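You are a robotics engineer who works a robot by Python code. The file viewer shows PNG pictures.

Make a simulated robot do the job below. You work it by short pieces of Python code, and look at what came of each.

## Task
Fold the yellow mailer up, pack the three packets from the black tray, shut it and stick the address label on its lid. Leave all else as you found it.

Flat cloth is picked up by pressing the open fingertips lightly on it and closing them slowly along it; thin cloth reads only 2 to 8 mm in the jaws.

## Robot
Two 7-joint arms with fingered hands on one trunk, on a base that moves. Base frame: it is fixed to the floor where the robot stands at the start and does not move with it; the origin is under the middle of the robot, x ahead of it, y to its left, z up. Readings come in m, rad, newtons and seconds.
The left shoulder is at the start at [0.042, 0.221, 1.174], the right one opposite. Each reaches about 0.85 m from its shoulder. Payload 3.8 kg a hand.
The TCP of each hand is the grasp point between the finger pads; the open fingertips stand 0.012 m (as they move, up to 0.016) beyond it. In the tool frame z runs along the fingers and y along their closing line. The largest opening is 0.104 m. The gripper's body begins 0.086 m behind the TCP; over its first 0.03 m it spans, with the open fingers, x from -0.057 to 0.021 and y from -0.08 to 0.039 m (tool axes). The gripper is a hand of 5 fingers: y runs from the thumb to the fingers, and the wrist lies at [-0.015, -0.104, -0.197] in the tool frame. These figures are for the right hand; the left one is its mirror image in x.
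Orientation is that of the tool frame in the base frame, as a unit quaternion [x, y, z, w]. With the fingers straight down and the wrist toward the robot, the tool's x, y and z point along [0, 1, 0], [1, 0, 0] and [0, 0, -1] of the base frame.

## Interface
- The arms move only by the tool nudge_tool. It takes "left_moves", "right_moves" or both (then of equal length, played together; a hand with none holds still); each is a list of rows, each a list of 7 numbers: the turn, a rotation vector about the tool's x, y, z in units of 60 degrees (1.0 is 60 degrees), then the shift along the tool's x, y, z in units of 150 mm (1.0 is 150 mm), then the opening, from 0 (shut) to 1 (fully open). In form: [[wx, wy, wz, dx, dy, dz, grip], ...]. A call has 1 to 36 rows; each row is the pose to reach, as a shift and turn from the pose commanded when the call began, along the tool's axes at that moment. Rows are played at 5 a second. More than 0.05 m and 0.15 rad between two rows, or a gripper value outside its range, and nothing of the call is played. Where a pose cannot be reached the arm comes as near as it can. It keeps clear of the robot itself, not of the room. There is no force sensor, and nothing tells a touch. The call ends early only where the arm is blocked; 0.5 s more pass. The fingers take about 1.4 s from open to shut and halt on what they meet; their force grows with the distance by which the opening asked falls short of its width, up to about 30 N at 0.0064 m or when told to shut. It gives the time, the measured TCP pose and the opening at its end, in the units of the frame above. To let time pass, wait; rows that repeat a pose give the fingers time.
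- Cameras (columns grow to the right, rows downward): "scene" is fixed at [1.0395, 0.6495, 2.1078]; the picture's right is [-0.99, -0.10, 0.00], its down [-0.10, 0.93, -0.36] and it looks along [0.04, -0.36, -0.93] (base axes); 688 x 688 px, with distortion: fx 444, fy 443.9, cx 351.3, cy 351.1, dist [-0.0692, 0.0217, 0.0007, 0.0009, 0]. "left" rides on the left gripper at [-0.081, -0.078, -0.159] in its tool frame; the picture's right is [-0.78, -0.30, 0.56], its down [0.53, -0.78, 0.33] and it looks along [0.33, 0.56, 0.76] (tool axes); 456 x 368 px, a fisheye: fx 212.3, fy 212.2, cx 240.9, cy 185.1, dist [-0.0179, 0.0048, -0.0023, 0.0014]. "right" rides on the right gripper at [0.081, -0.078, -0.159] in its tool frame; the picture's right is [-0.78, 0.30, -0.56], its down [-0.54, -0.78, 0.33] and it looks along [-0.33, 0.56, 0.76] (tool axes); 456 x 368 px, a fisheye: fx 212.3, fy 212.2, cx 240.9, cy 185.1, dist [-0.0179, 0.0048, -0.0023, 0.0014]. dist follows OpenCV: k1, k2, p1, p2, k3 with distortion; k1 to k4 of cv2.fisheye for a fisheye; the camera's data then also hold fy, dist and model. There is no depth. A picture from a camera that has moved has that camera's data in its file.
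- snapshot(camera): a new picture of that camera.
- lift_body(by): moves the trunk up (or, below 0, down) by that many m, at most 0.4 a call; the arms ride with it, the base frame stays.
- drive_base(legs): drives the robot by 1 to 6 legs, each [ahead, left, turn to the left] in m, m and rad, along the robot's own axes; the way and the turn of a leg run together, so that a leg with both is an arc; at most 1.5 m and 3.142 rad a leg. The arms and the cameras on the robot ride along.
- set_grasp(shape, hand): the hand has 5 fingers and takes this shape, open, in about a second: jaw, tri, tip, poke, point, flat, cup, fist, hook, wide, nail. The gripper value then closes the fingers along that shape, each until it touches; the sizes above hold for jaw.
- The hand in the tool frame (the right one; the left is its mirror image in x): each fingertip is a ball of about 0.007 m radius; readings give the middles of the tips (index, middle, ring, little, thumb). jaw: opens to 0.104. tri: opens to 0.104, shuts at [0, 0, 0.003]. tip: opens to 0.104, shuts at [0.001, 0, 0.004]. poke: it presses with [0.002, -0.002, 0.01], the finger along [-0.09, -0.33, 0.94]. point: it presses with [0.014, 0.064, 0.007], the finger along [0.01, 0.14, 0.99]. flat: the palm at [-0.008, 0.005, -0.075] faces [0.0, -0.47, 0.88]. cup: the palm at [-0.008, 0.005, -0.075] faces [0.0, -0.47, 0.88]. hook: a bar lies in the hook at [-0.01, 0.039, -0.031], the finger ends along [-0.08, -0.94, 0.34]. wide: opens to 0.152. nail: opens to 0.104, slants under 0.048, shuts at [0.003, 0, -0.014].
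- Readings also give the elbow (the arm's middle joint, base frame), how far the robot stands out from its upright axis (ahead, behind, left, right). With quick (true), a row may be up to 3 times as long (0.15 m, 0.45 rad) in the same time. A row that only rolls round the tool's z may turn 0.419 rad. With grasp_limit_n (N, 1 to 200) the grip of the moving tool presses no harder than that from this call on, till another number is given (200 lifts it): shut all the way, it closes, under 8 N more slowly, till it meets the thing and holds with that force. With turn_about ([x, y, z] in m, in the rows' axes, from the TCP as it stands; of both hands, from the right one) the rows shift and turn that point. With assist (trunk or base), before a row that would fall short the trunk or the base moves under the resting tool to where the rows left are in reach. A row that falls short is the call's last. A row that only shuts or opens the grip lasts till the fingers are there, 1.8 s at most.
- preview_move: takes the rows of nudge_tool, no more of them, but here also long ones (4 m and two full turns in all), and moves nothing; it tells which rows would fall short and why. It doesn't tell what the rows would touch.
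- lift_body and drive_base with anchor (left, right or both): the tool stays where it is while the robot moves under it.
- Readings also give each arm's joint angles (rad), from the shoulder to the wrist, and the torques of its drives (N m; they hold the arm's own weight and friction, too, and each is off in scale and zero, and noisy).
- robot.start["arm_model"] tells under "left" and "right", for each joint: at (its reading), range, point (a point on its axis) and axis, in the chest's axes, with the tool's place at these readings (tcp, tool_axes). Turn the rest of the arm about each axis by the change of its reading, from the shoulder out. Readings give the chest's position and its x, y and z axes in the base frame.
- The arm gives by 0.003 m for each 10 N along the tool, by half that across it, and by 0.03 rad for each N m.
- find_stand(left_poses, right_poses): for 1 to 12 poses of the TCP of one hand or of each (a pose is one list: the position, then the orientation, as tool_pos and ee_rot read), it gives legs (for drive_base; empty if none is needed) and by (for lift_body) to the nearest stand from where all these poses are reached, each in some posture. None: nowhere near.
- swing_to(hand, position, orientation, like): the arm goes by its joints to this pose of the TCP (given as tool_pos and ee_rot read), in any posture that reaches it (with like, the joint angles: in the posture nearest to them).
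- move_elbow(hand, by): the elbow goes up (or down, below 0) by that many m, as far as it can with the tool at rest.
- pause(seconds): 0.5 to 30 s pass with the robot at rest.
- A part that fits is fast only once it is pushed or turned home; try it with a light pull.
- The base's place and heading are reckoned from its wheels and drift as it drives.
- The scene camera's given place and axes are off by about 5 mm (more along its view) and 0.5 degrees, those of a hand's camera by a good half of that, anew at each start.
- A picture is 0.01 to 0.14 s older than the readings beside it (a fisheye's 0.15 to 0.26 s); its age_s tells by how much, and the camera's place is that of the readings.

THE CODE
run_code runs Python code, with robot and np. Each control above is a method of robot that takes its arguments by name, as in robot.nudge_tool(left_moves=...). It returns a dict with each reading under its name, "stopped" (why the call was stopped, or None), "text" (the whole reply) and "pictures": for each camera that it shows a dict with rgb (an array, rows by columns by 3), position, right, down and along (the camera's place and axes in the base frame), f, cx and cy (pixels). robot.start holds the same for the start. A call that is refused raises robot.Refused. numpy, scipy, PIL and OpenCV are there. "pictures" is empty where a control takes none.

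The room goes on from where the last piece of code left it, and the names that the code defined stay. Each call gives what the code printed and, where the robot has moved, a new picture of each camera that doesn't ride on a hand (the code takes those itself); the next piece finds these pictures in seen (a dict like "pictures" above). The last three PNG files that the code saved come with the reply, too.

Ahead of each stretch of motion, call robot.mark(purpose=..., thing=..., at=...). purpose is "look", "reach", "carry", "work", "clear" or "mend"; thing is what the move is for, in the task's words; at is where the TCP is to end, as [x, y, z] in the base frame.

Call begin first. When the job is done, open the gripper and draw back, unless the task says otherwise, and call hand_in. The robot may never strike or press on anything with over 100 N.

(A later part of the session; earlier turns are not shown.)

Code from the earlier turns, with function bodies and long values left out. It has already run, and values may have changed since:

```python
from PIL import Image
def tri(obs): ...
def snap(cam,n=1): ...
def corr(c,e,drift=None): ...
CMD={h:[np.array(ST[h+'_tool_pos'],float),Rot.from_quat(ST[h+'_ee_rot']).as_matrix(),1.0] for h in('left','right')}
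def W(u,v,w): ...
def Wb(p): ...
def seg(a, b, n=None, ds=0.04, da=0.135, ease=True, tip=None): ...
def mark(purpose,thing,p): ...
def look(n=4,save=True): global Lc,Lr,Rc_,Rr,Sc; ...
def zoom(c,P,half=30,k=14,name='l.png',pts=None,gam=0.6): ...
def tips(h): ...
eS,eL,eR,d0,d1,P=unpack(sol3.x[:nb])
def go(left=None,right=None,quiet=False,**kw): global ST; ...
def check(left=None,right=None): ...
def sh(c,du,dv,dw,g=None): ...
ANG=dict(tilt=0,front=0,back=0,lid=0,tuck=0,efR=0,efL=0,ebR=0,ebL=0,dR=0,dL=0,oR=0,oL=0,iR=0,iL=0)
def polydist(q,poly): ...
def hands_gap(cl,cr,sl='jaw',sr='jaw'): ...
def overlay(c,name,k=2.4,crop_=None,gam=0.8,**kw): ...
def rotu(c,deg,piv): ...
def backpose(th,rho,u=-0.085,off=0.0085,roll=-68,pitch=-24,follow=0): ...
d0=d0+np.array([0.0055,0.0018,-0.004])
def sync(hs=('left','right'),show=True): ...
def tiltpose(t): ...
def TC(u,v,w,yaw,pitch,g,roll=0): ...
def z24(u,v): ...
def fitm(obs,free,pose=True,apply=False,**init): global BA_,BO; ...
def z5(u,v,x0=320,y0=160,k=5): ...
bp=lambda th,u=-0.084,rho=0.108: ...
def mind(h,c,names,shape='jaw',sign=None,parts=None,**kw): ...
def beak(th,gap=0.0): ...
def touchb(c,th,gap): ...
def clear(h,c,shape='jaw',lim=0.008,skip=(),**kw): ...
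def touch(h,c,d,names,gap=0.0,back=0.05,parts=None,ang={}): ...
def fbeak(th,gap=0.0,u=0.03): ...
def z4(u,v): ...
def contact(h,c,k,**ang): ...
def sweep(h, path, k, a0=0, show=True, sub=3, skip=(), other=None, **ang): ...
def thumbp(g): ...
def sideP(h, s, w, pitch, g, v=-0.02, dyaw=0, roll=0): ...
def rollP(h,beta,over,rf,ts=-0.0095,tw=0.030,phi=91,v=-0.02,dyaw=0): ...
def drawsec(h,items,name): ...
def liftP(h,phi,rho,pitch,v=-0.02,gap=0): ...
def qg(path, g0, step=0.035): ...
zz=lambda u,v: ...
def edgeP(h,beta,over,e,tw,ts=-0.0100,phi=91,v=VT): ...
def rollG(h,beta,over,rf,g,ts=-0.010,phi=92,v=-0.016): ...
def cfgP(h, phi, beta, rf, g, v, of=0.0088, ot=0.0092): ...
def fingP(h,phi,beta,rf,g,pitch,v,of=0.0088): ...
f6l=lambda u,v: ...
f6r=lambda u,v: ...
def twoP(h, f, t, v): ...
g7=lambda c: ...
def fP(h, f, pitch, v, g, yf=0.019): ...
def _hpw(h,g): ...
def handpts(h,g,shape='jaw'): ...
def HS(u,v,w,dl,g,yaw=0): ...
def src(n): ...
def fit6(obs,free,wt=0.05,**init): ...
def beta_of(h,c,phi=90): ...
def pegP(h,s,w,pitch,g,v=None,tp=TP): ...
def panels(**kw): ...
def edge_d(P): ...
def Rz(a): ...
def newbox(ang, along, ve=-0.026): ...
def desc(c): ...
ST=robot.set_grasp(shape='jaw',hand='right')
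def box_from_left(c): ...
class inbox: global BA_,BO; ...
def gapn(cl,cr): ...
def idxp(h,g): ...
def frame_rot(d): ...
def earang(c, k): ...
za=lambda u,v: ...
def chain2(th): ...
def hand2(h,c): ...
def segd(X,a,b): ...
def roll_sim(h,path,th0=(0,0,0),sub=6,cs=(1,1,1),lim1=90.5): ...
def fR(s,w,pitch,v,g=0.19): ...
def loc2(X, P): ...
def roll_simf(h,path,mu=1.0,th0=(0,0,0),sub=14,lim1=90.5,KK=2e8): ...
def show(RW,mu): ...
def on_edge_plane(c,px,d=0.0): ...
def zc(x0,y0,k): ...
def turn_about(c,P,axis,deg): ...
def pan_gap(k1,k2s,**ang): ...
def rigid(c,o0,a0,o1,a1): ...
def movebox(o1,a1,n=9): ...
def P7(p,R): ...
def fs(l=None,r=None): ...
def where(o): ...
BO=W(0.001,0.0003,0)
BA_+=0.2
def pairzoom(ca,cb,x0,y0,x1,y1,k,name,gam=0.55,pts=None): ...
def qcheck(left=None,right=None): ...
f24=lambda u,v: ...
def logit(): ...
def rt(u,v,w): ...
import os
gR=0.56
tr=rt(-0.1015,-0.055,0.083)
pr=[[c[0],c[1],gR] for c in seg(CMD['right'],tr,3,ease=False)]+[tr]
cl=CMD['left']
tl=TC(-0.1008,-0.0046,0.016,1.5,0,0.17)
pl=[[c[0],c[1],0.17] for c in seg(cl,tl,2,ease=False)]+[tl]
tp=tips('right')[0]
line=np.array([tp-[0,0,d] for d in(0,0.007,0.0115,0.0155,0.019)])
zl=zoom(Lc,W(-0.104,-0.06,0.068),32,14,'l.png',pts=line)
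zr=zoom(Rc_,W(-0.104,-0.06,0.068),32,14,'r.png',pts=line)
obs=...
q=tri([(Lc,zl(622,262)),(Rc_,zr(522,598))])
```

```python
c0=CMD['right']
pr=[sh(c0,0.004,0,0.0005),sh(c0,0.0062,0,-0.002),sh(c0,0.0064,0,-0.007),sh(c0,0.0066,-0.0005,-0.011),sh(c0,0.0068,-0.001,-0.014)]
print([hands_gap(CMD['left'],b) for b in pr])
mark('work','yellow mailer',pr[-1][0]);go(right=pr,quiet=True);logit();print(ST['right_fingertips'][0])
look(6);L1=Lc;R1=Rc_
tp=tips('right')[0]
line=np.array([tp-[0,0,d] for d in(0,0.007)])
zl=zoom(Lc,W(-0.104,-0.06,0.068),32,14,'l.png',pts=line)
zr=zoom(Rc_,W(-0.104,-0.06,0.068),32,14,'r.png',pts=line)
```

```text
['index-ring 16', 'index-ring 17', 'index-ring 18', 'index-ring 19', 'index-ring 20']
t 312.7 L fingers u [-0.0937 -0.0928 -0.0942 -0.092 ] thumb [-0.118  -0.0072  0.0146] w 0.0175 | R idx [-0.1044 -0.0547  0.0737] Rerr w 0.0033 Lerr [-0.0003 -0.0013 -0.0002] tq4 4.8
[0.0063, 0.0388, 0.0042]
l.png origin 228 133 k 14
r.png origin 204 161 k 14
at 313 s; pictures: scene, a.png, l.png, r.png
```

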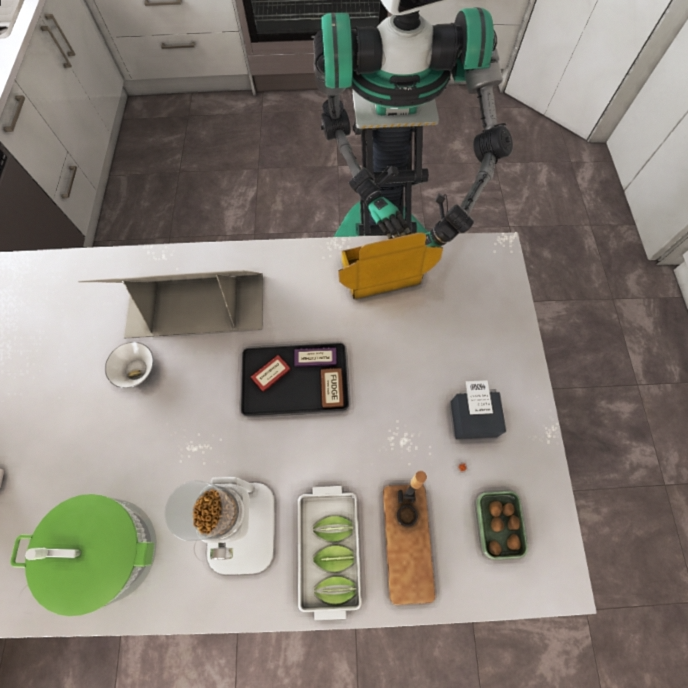

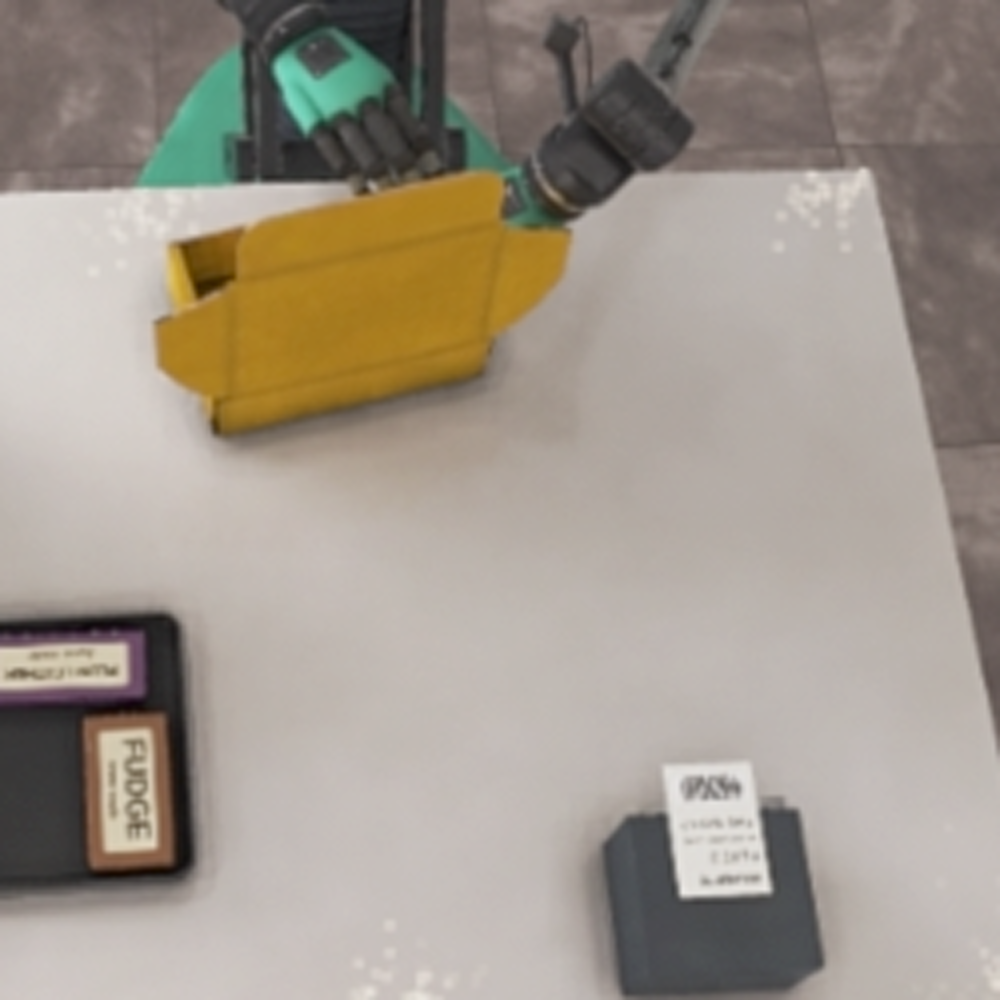

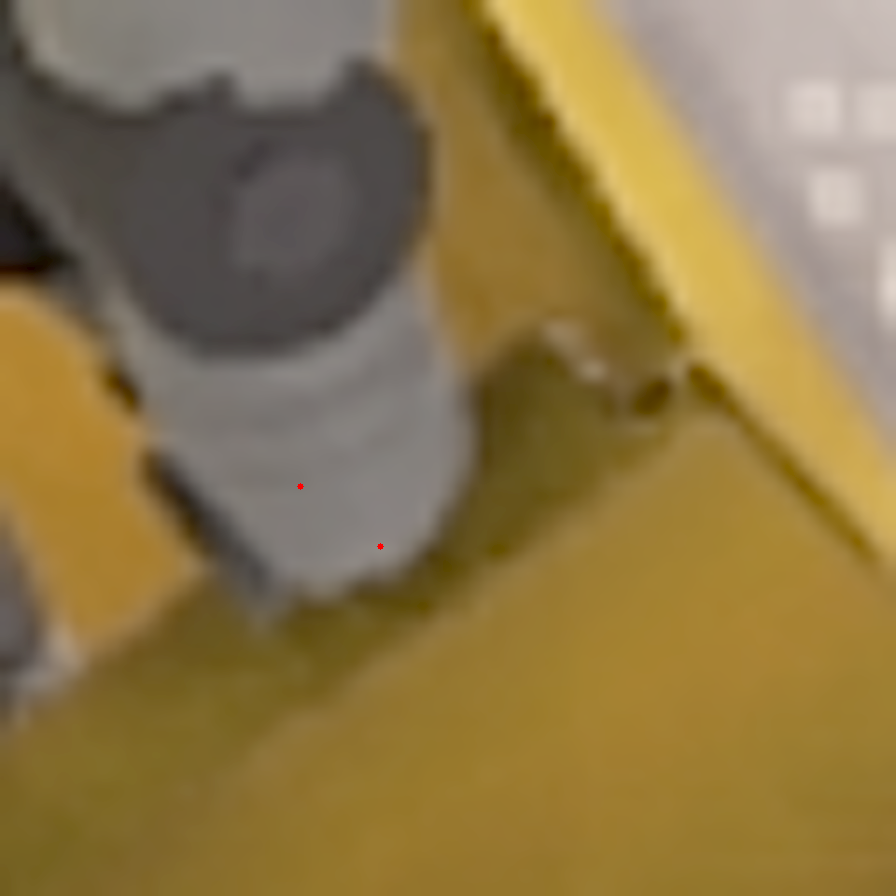

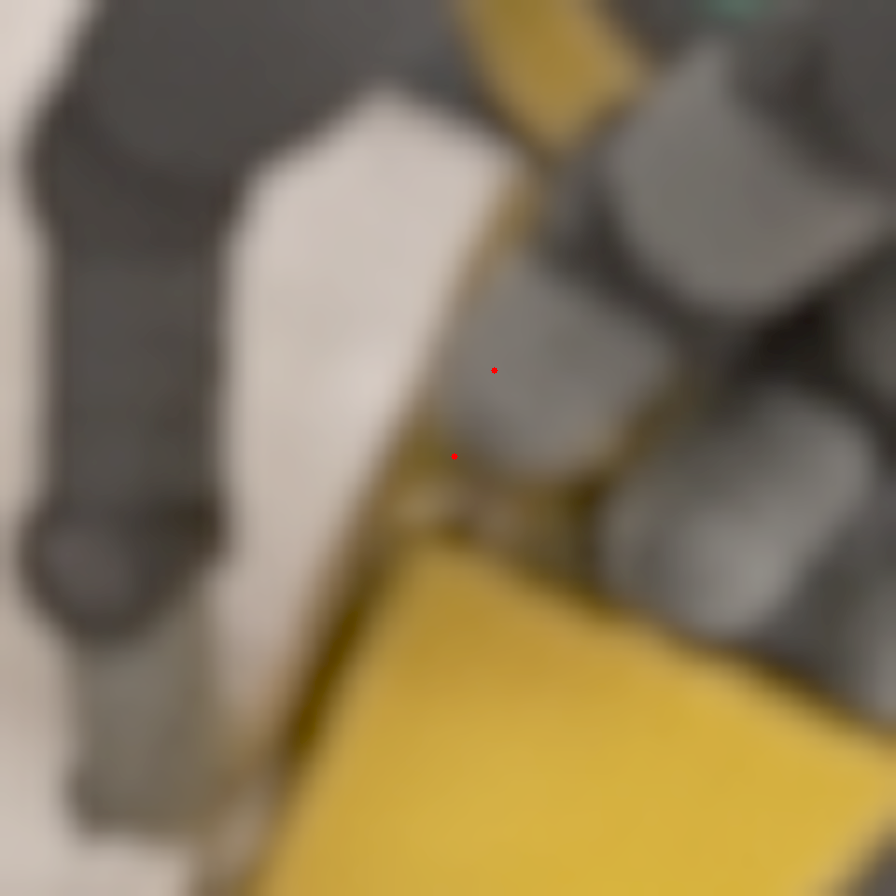

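```python
cl=CMD['left']
pl=[sh(cl,-0.0005,0,0,0.0),sh(cl,-0.001,0,-0.0005,0.0),sh(cl,-0.0015,0,-0.001,0.0),sh(cl,-0.002,0,-0.001,0.0),sh(cl,-0.002,0,-0.001,0.0)]
mark('work','yellow mailer',pl[-1][0]);go(left=pl,quiet=True,grasp_limit_n=7.5);logit();print(ST['left_fingertips'],ST['right_fingertips'][0])
look(6,False)
pairzoom(L1,Lc,232,136,296,200,11,'l.png')
pairzoom(R1,Rc_,210,165,270,225,11,'r.png')
```

```text
t 314.2 L fingers u [-0.0974 -0.0971 -0.098  -0.0988] thumb [-0.118  -0.0075  0.0131] w 0.0119 | R idx [-0.1029 -0.0548  0.0742] Rerr w 0.0047 Lerr [-0.0011 -0.0014 -0.0001] tq4 4.2
[[-0.0063, 0.0128, 0.0026], [0.011, 0.013, 0.0026], [0.0279, 0.0119, -0.0003], [0.0428, 0.011, -0.012], [-0.0007, -0.0078, 0.0018]] [0.0063, 0.0368, 0.0037]
at 314 s; pictures: scene, l.png, r.png
```

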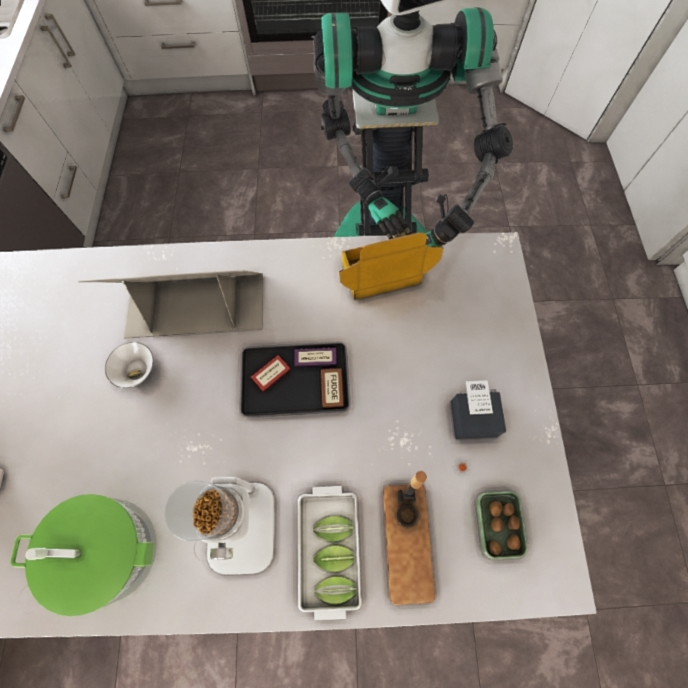

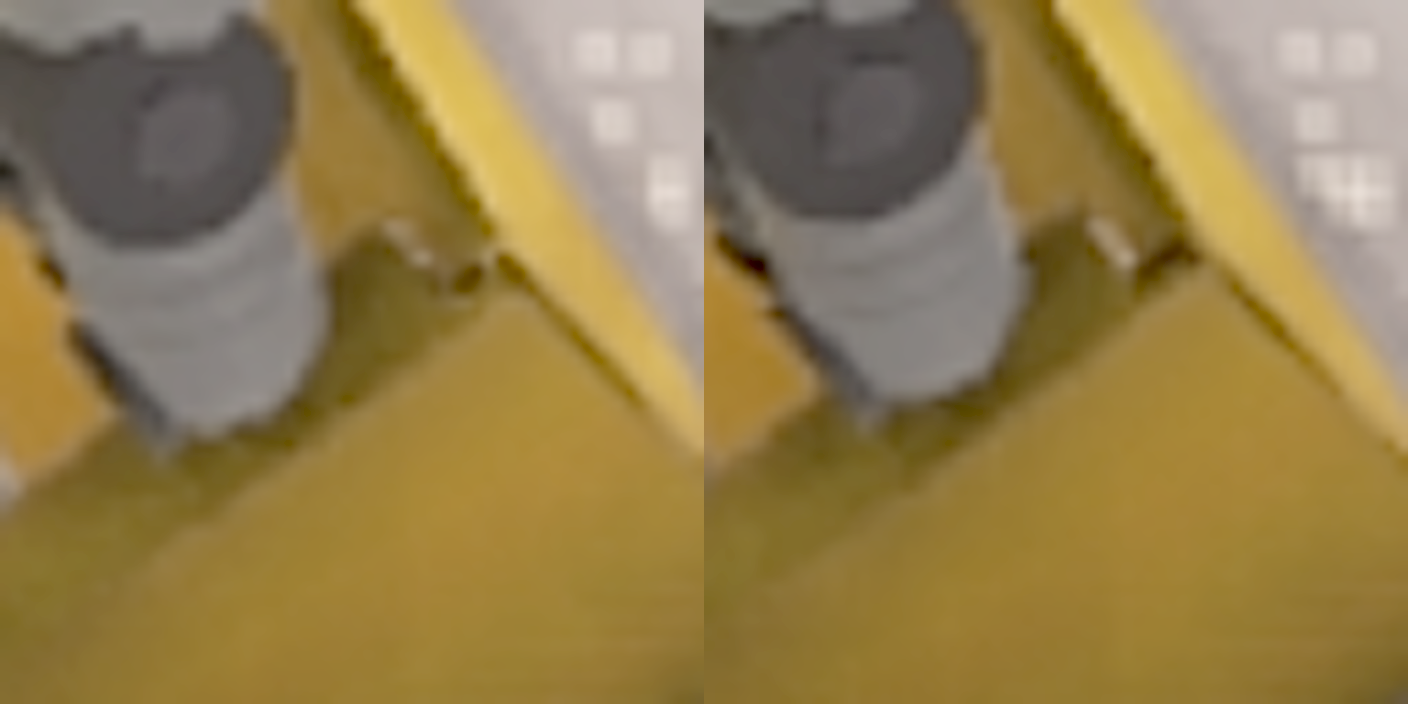

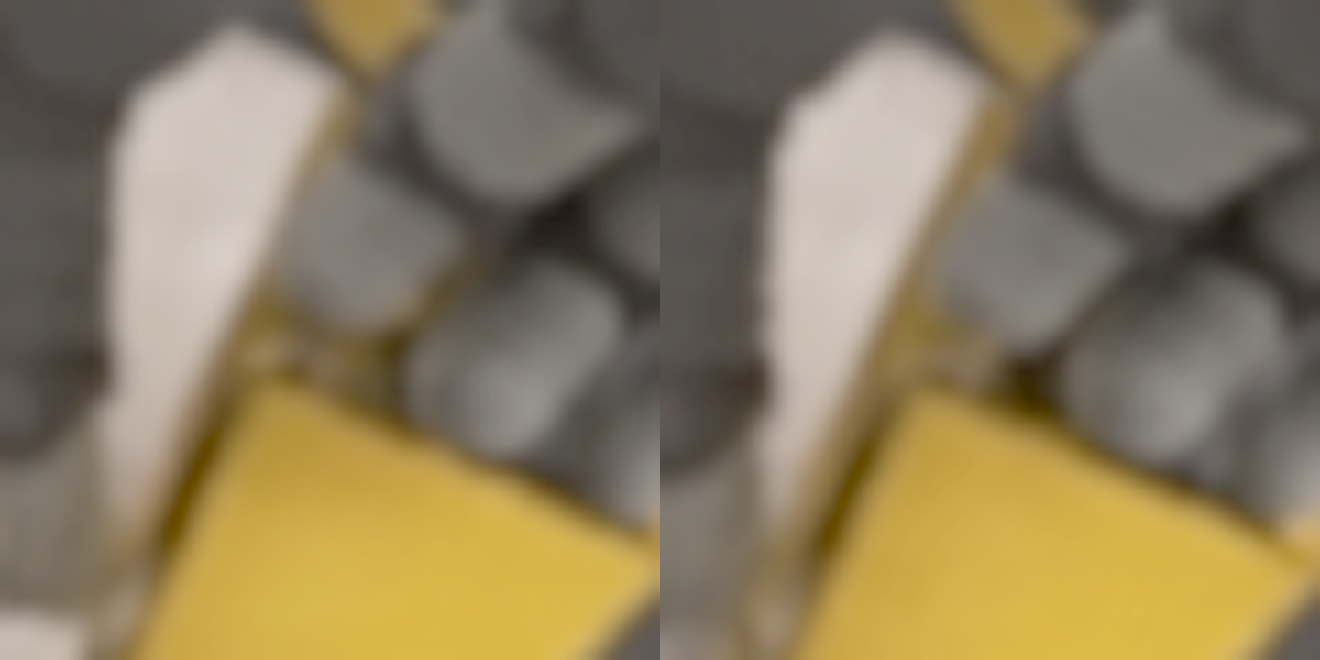

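```python
L1=Lc;R1=Rc_
c0=CMD['right'];cl=CMD['left']
pr=[sh(c0,0.0,-0.0005,-0.003),sh(c0,0.0003,-0.001,-0.007)];pl=[sh(cl,0,0,-0.001),sh(cl,0,0,-0.002)]
mark('work','yellow mailer',sh(c0,0.0005,-0.002,-0.014)[0]);go(left=pl,right=pr,quiet=True);logit();print(ST['right_fingertips'][0],ST['right_joint torques'])
look(6,False)
pairzoom(L1,Lc,232,136,296,200,11,'l.png')
pairzoom(R1,Rc_,210,165,270,225,11,'r.png')
```

```text
t 315.1 L fingers u [-0.0956 -0.0953 -0.0962 -0.097 ] thumb [-0.1175 -0.0063  0.0121] w 0.0116 | R idx [-0.103  -0.0538  0.0718] Rerr w 0.0074 Lerr [ 0.0007 -0.0001  0.0012] tq4 1.1
[0.0058, 0.0398, 0.0041] [-0.25, -0.32, -0.68, 1.11, -0.61, 1.46, -0.34]
at 315 s; pictures: scene, l.png, r.png
```

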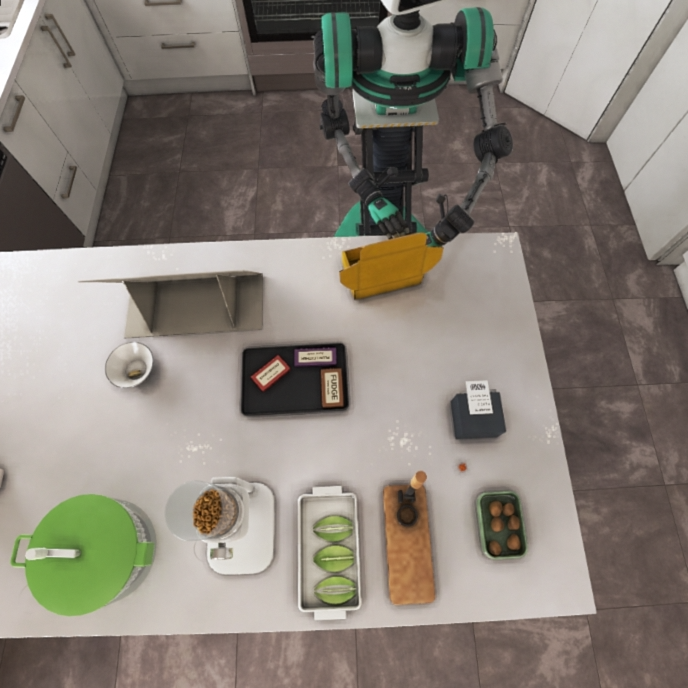

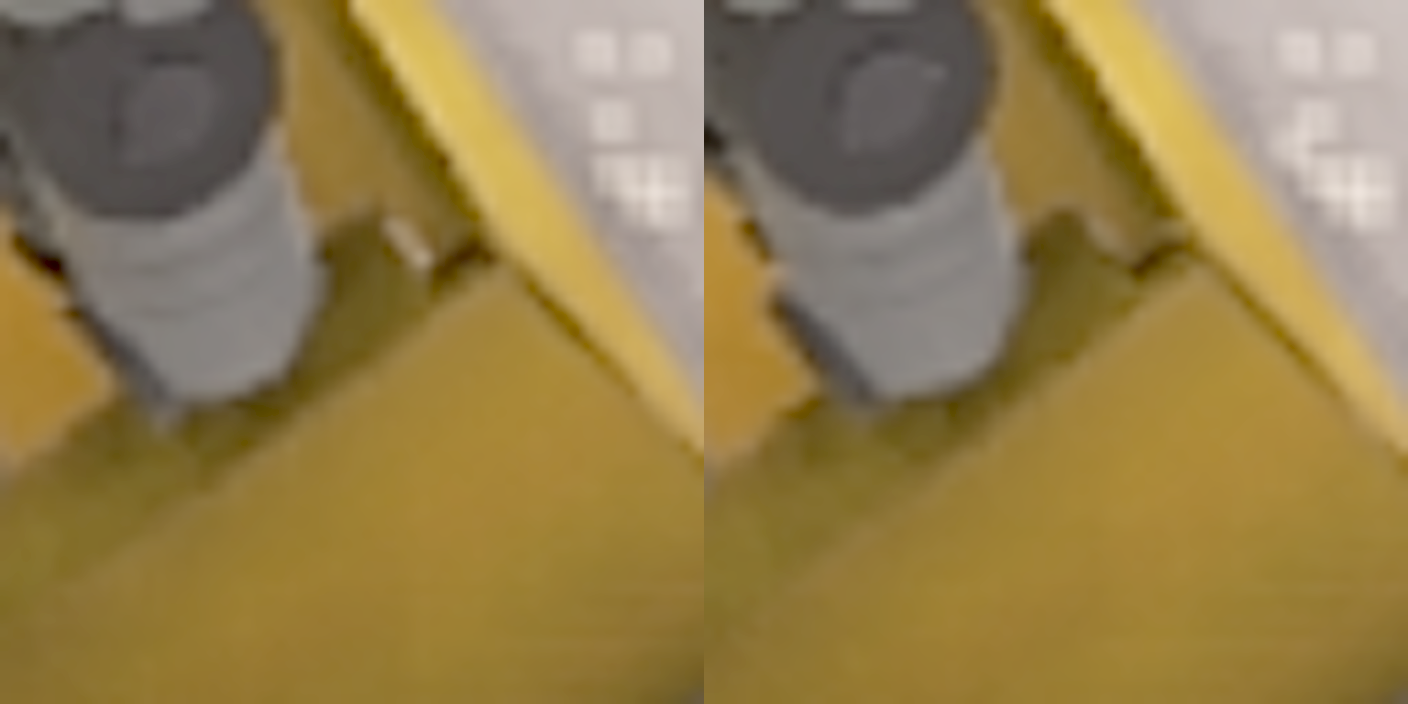

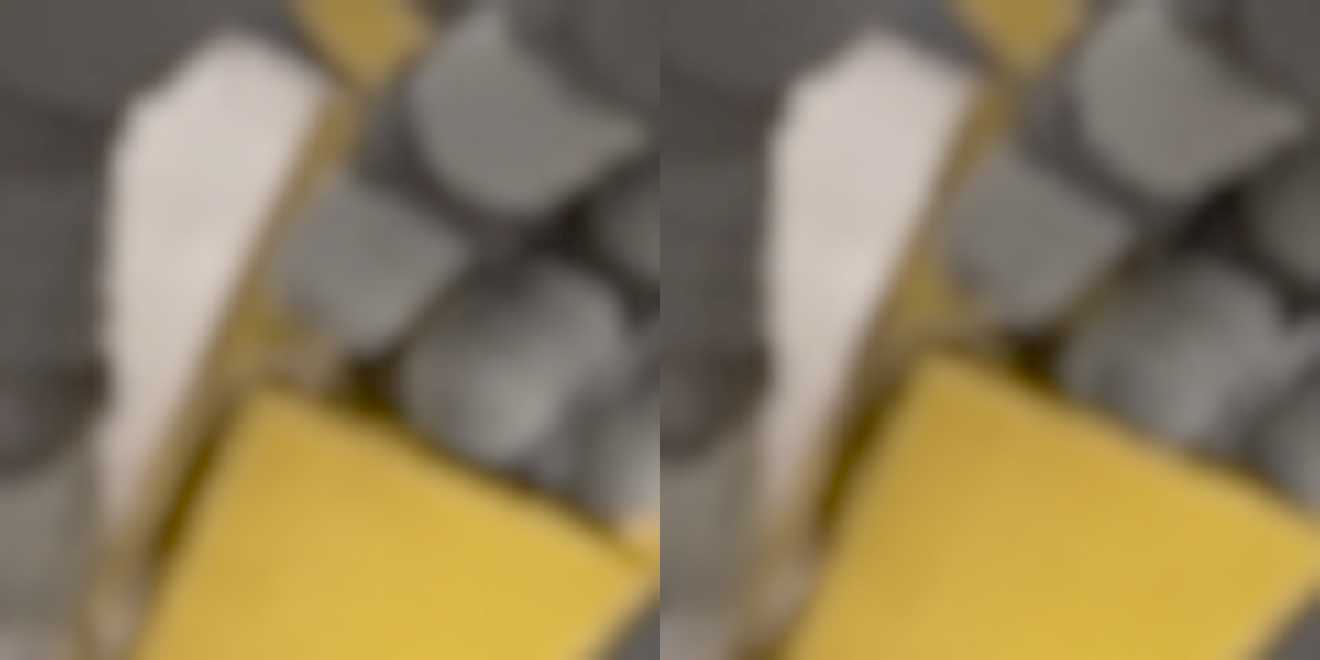

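```python
L1=Lc;R1=Rc_
c0=CMD['right']
pr=[sh(c0,0.0,-0.0005,-0.004),sh(c0,0.0,-0.001,-0.008)]
go(right=pr,quiet=True);logit();print(ST['right_fingertips'][0],ST['right_joint torques'],ST['left_fingertips']);print(np.round(Wb(tips('right')),4).tolist())
look(6,False)
pairzoom(L1,Lc,232,136,296,200,11,'l.png')
pairzoom(R1,Rc_,210,165,270,225,11,'r.png')
```

```text
t 316.0 L fingers u [-0.0956 -0.0952 -0.0969 -0.097 ] thumb [-0.1175 -0.0066  0.0121] w 0.0117 | R idx [-0.1017 -0.0559  0.0689] Rerr w 0.0107 Lerr [ 0.0007 -0.0003  0.0012] tq4 -2.5
[0.0076, 0.0407, 0.0036] [-3.47, 1.32, -1.35, -2.46, -0.94, 2.65, -0.5] [[-0.0063, 0.0128, 0.0026], [0.011, 0.013, 0.0026], [0.0279, 0.0112, 0.0003], [0.0428, 0.011, -0.012], [-0.0008, -0.0092, 0.0021]]
[[-0.1017, -0.0559, 0.0689], [-0.0833, -0.0539, 0.062], [-0.0667, -0.0517, 0.0596], [-0.0502, -0.0535, 0.067], [-0.092, -0.1095, 0.0132]]
at 316 s; pictures: scene, l.png, r.png
```

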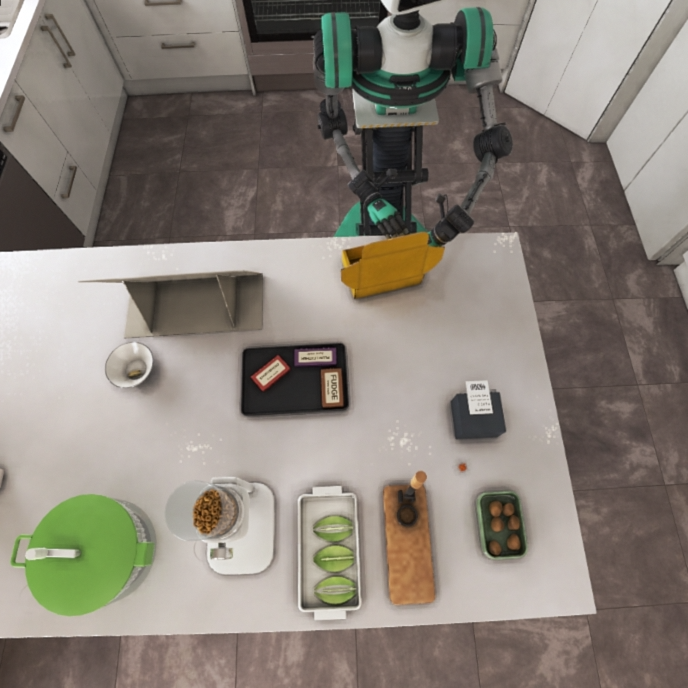

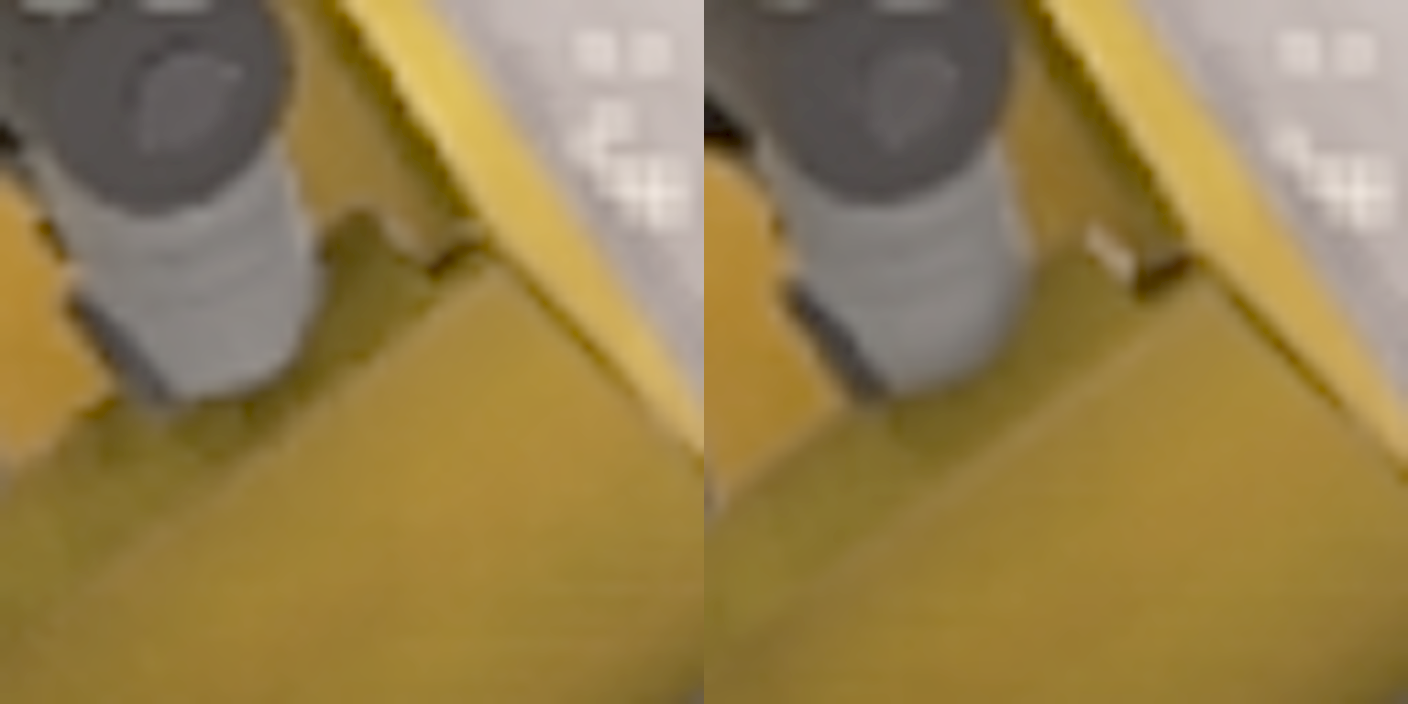

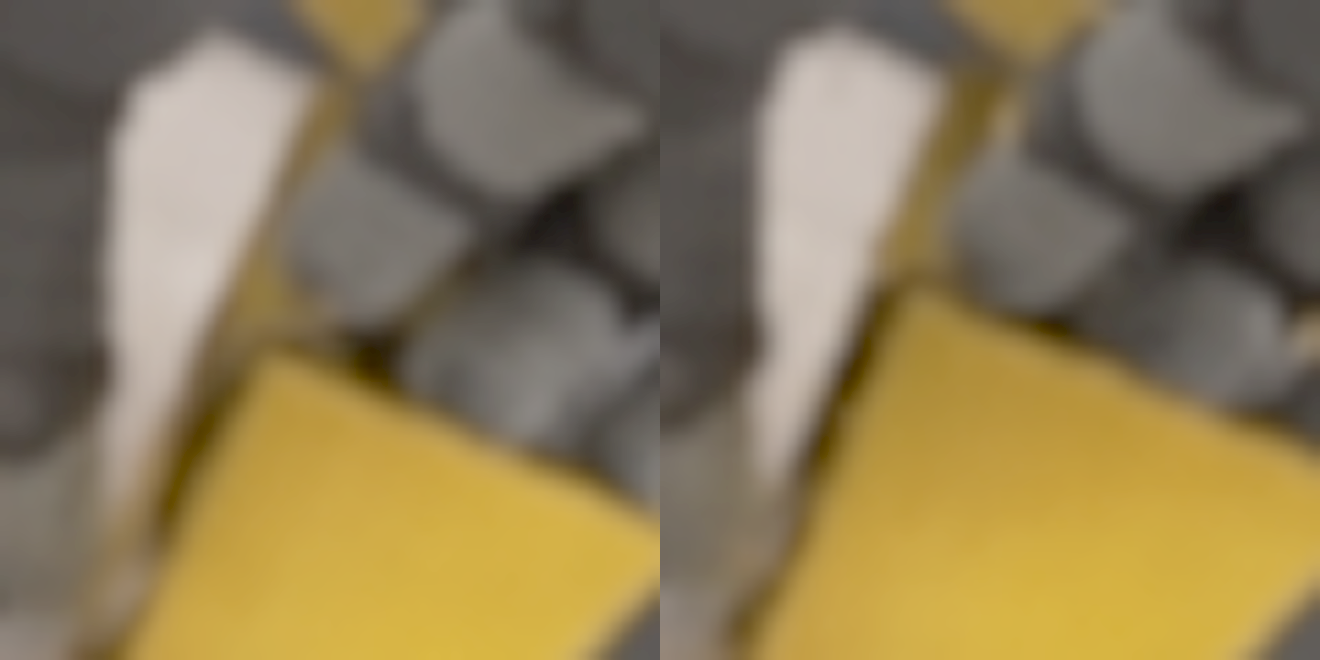

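```python
L1=Lc;R1=Rc_
cl=CMD['left'];cr=CMD['right']
pl=[sh(cl,0,0,0.0005,0.15),sh(cl,0,0,0.002,0.25),sh(cl,0,0,0.003,0.25)]+[sh(cl,0,0,0.003,0.25)]*4
pr=[cr,cr,sh(cr,0,0.001,0.007),sh(cr,0,0.002,0.015,0.6),sh(cr,0,0.002,0.024,0.64),sh(cr,0,0.0,0.032,0.64),sh(cr,0,-0.002,0.036,0.64)]
print(min(gapn(a,b) for a,b in zip(pl,pr)))
mark('work','yellow mailer',pl[-1][0]); go(left=pl,right=pr,quiet=True);logit(); look(6)
zr=zoom(Rc_,W(-0.104,-0.06,0.06),32,14,'a.png')
```

```text
16.0
t 318.7 L fingers u [-0.0894 -0.0894 -0.0888 -0.0858] thumb [-0.1307 -0.0047  0.0136] w 0.0247 | R idx [-0.103  -0.0603  0.088 ] Rerr w -0.0012 Lerr [-0.0001 -0.0002  0.0007] tq4 7.6
a.png origin 194 181 k 14
at 319 s; pictures: scene, l.png, r.png, a.png
```

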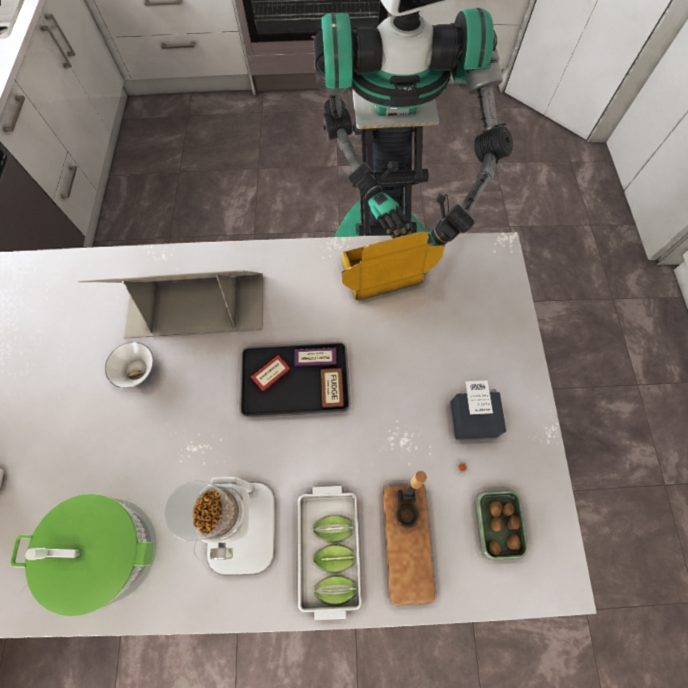

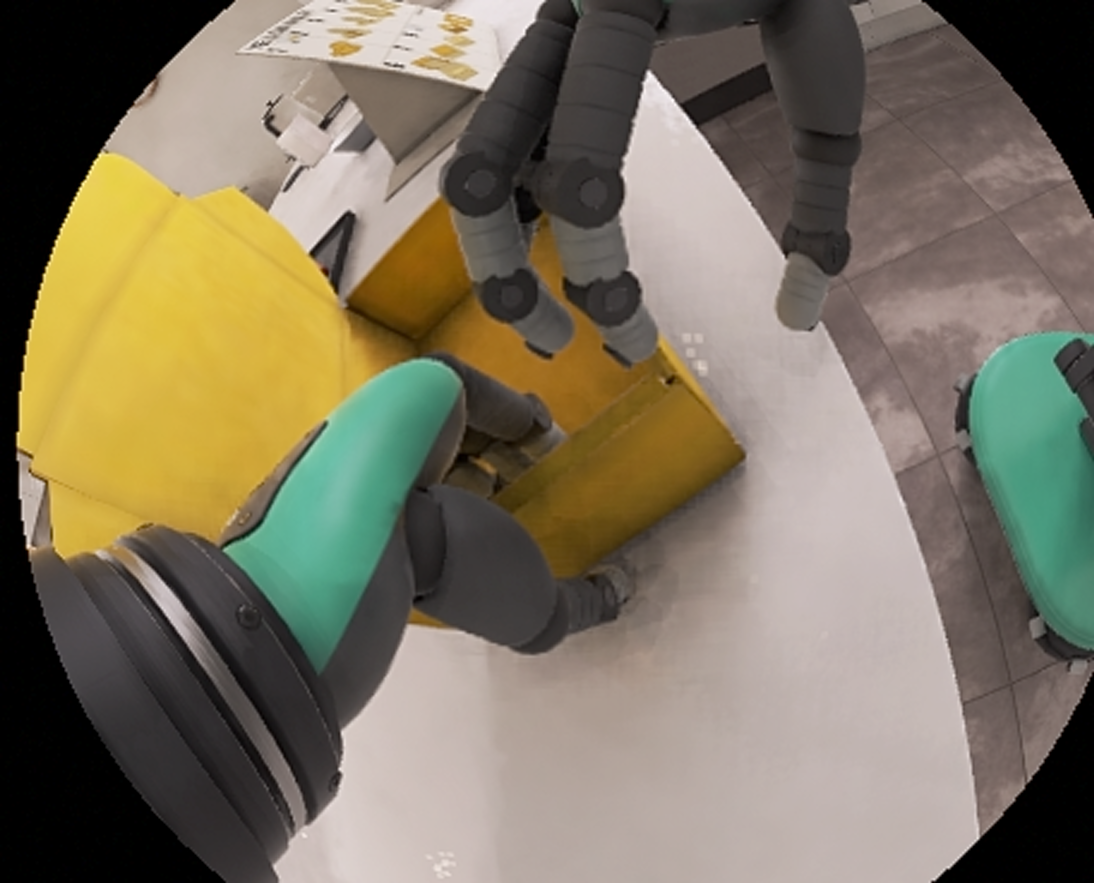

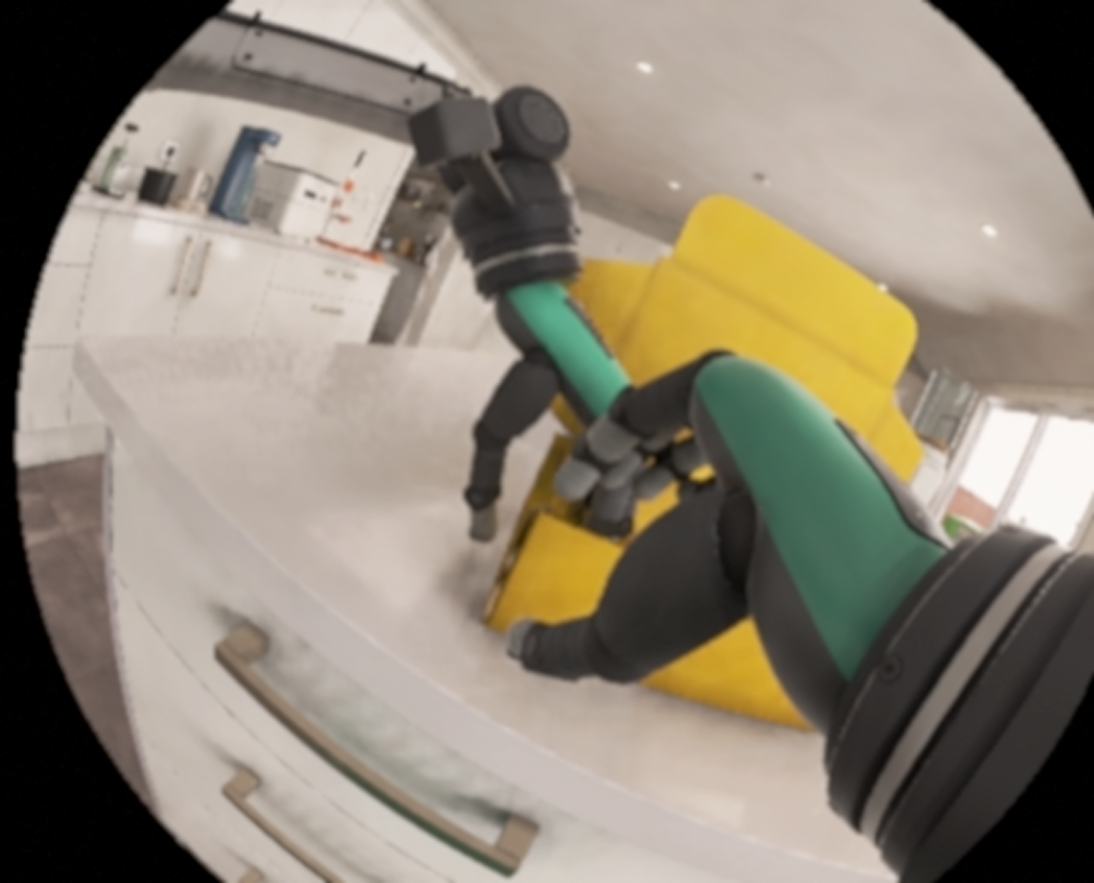

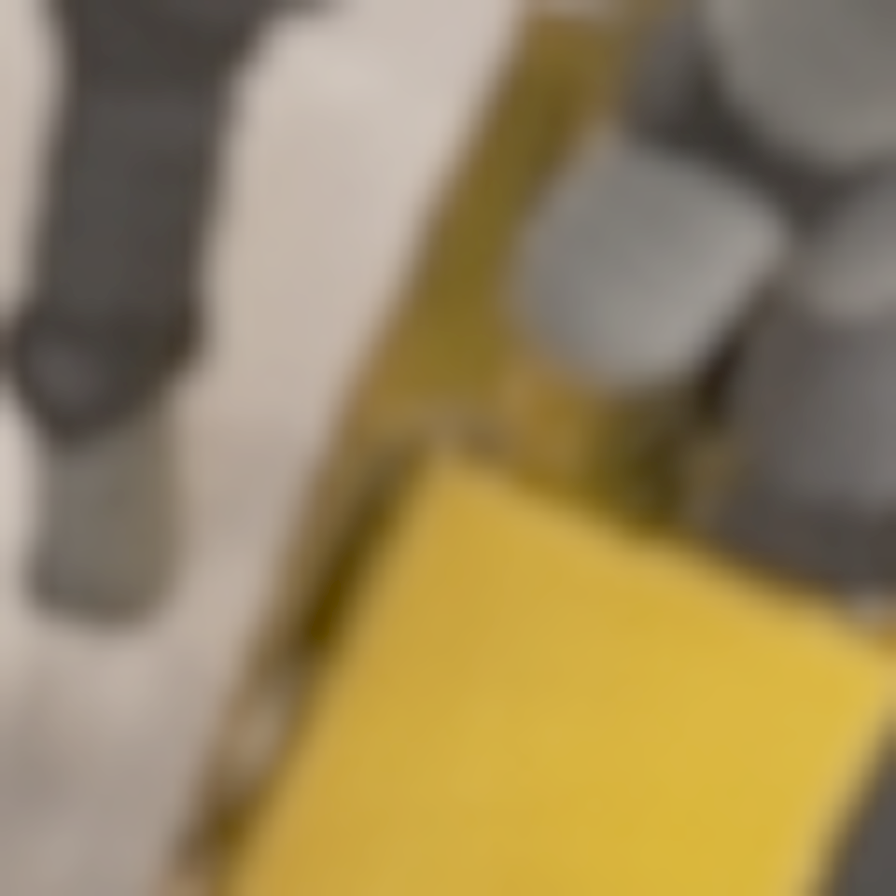

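```python
ANG.update(stL=90,stR=90,oL=89.5)
Sr=snap('scene',12);Sc=corr(Sr,eS,d0)
zt=zoom(Sc,np.array([295,380]),60,9,'a.png',gam=0.6)
zl=zoom(Lc,np.array([280,170]),45,10,'l.png')
overlay(Sc,'r.png',6,(320,210,470,320))
print(ST['right_fingertips'],ST['right_gripper_width'],d0)
```

```text
a.png origin 235 320 k 9
l.png origin 235 125 k 10
[[0.0068, 0.0359, 0.0043], [-0.0111, 0.0398, 0.0045], [-0.0282, 0.0414, 0.0004], [-0.0422, 0.0422, -0.0126], [-0.0002, -0.0411, 0.0022]] 0.0632 [ 0.0108  0.0008 -0.0135]
at 319 s; pictures: a.png, l.png, r.png
```

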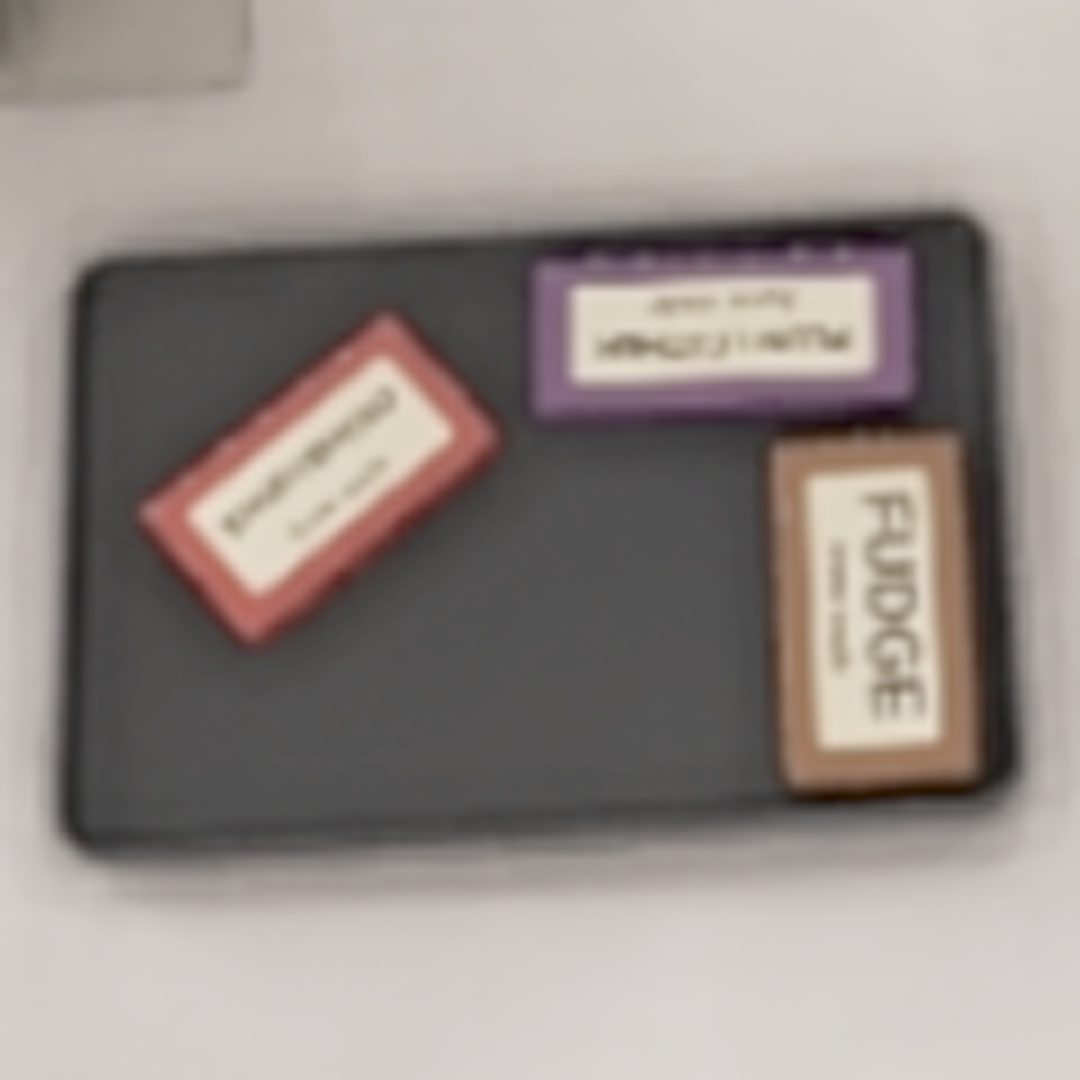

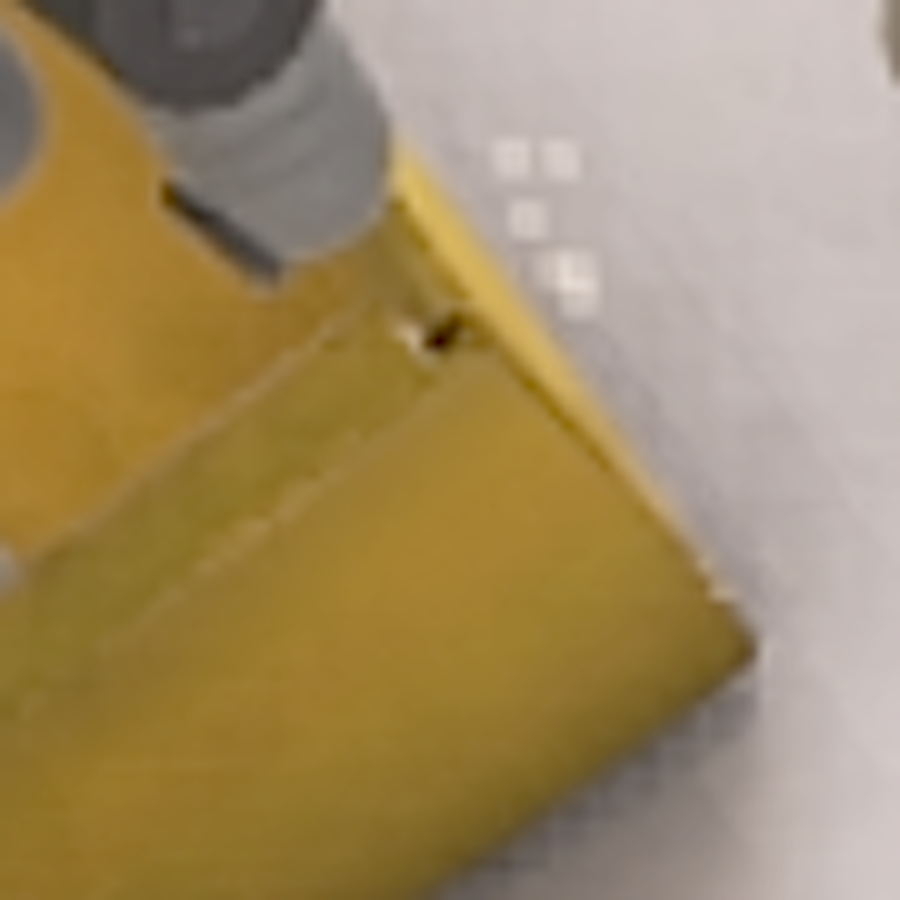

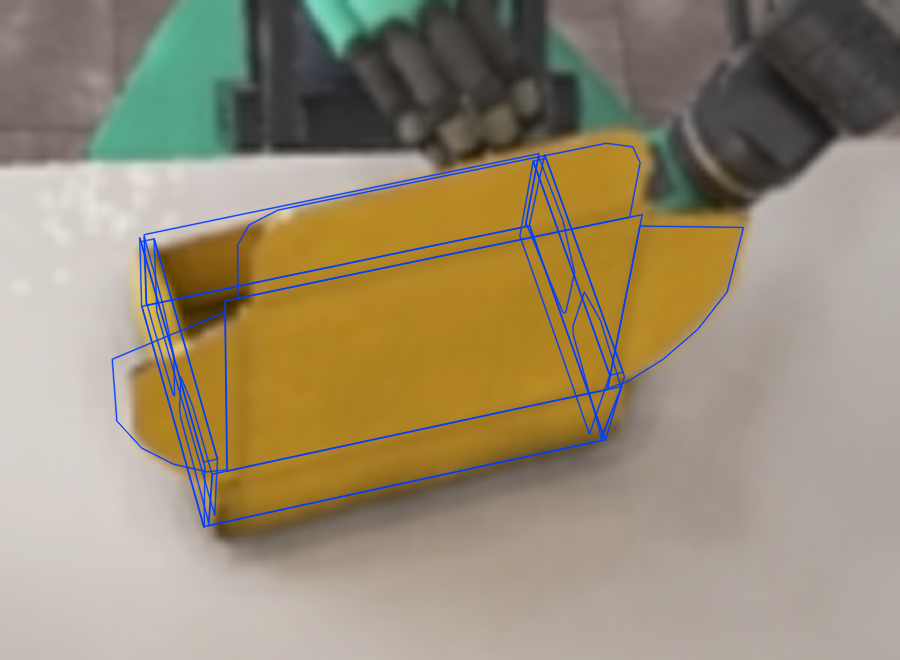

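```python
import json,glob
def loadpic(fn):
    j=json.load(open(fn));j['rgb']=np.array(Image.open(fn[:-5]+'.png').convert('RGB'));
    for k in('position','right','down','along'): j[k]=np.array(j[k])
    return j
fsL=sorted(glob.glob('pics/*_left.json'),key=lambda s:int(os.path.basename(s).split('_')[0]));fsR=sorted(glob.glob('pics/*_right.json'),key=lambda s:int(os.path.basename(s).split('_')[0]))
print(len(fsL),len(fsR),json.load(open(fsL[5])).keys())
T=np.array([1.2,0.27,0.92]);cand=[];last=None
for fn in fsL+fsR:
    j=json.load(open(fn));p=np.array(j['position'])
    if last is not None and np.linalg.norm(p-last)<0.003: continue
    last=p;d=T-p;ang=np.degrees(np.arccos(d@np.array(j['along'])/np.linalg.norm(d)))
    if ang<50: cand.append((np.linalg.norm(d),ang,np.degrees(np.arcsin(-d[2]/np.linalg.norm(d))),fn))
cand.sort();print(len(cand));[print(np.round(c[:3],2),c[3]) for c in cand[:40]]
```

```text
417 417 dict_keys(['position', 'right', 'down', 'along', 'f', 'cx', 'cy', 'fy', 'dist', 'model', 'age_s'])
107
[ 0.42 33.69 23.72] pics/154_right.json
[ 0.45 35.2  22.1 ] pics/162_right.json
[ 0.52 36.93 18.12] pics/409_right.json
[ 0.54 30.45 24.84] pics/492_right.json
[ 0.55 39.38 17.77] pics/187_right.json
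[ 0.57 40.07 17.15] pics/198_right.json
[ 0.58 35.98 15.21] pics/090_right.json
[ 0.59 36.39 14.96] pics/074_left.json
[ 0.59 37.55 14.59] pics/124_left.json
[ 0.6  24.31 13.45] pics/115_right.json
[ 0.6  33.48 18.56] pics/057_left.json
[ 0.6  45.58 16.37] pics/1331_left.json
[ 0.6  18.85 15.27] pics/103_right.json
[ 0.61 33.85 12.38] pics/078_right.json
[ 0.63 35.76 14.33] pics/1573_left.json
[ 0.63 35.95 14.24] pics/1605_left.json
[ 0.63 36.87 16.55] pics/1342_left.json
[ 0.63 36.07 14.22] pics/1557_left.json
[ 0.63 36.07 14.3 ] pics/1366_left.json
[ 0.63 36.14 13.92] pics/1524_left.json
[ 0.64 34.94 15.94] pics/1354_left.json
[ 0.64 27.38 14.16] pics/127_right.json
[ 0.66 13.06 36.52] pics/042_right.json
[ 0.66 35.26 12.96] pics/348_right.json
[ 0.67 34.72 12.89] pics/319_right.json
[ 0.67 34.31 13.53] pics/330_right.json
[ 0.68 16.1  11.33] pics/063_right.json
[ 0.68 34.44 13.1 ] pics/308_right.json
[ 0.68 40.88 11.87] pics/531_right.json
[ 0.69 18.29  4.97] pics/547_right.json
[ 0.69 32.27 11.61] pics/498_left.json
[ 0.69 33.74  8.31] pics/1627_right.json
[ 0.69 33.78  8.68] pics/1595_right.json
[ 0.69 33.43  7.62] pics/1643_right.json
[ 0.7  35.38  7.91] pics/1530_right.json
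[ 0.7  34.67  8.12] pics/1480_right.json
[ 0.7  25.83 13.8 ] pics/345_left.json
[ 0.7  34.95  9.67] pics/1546_right.json
[ 0.7  34.28  9.49] pics/1563_right.json
[ 0.7  34.69  9.7 ] pics/1464_right.json
at 319 s; pictures: none, as the robot has not moved
```

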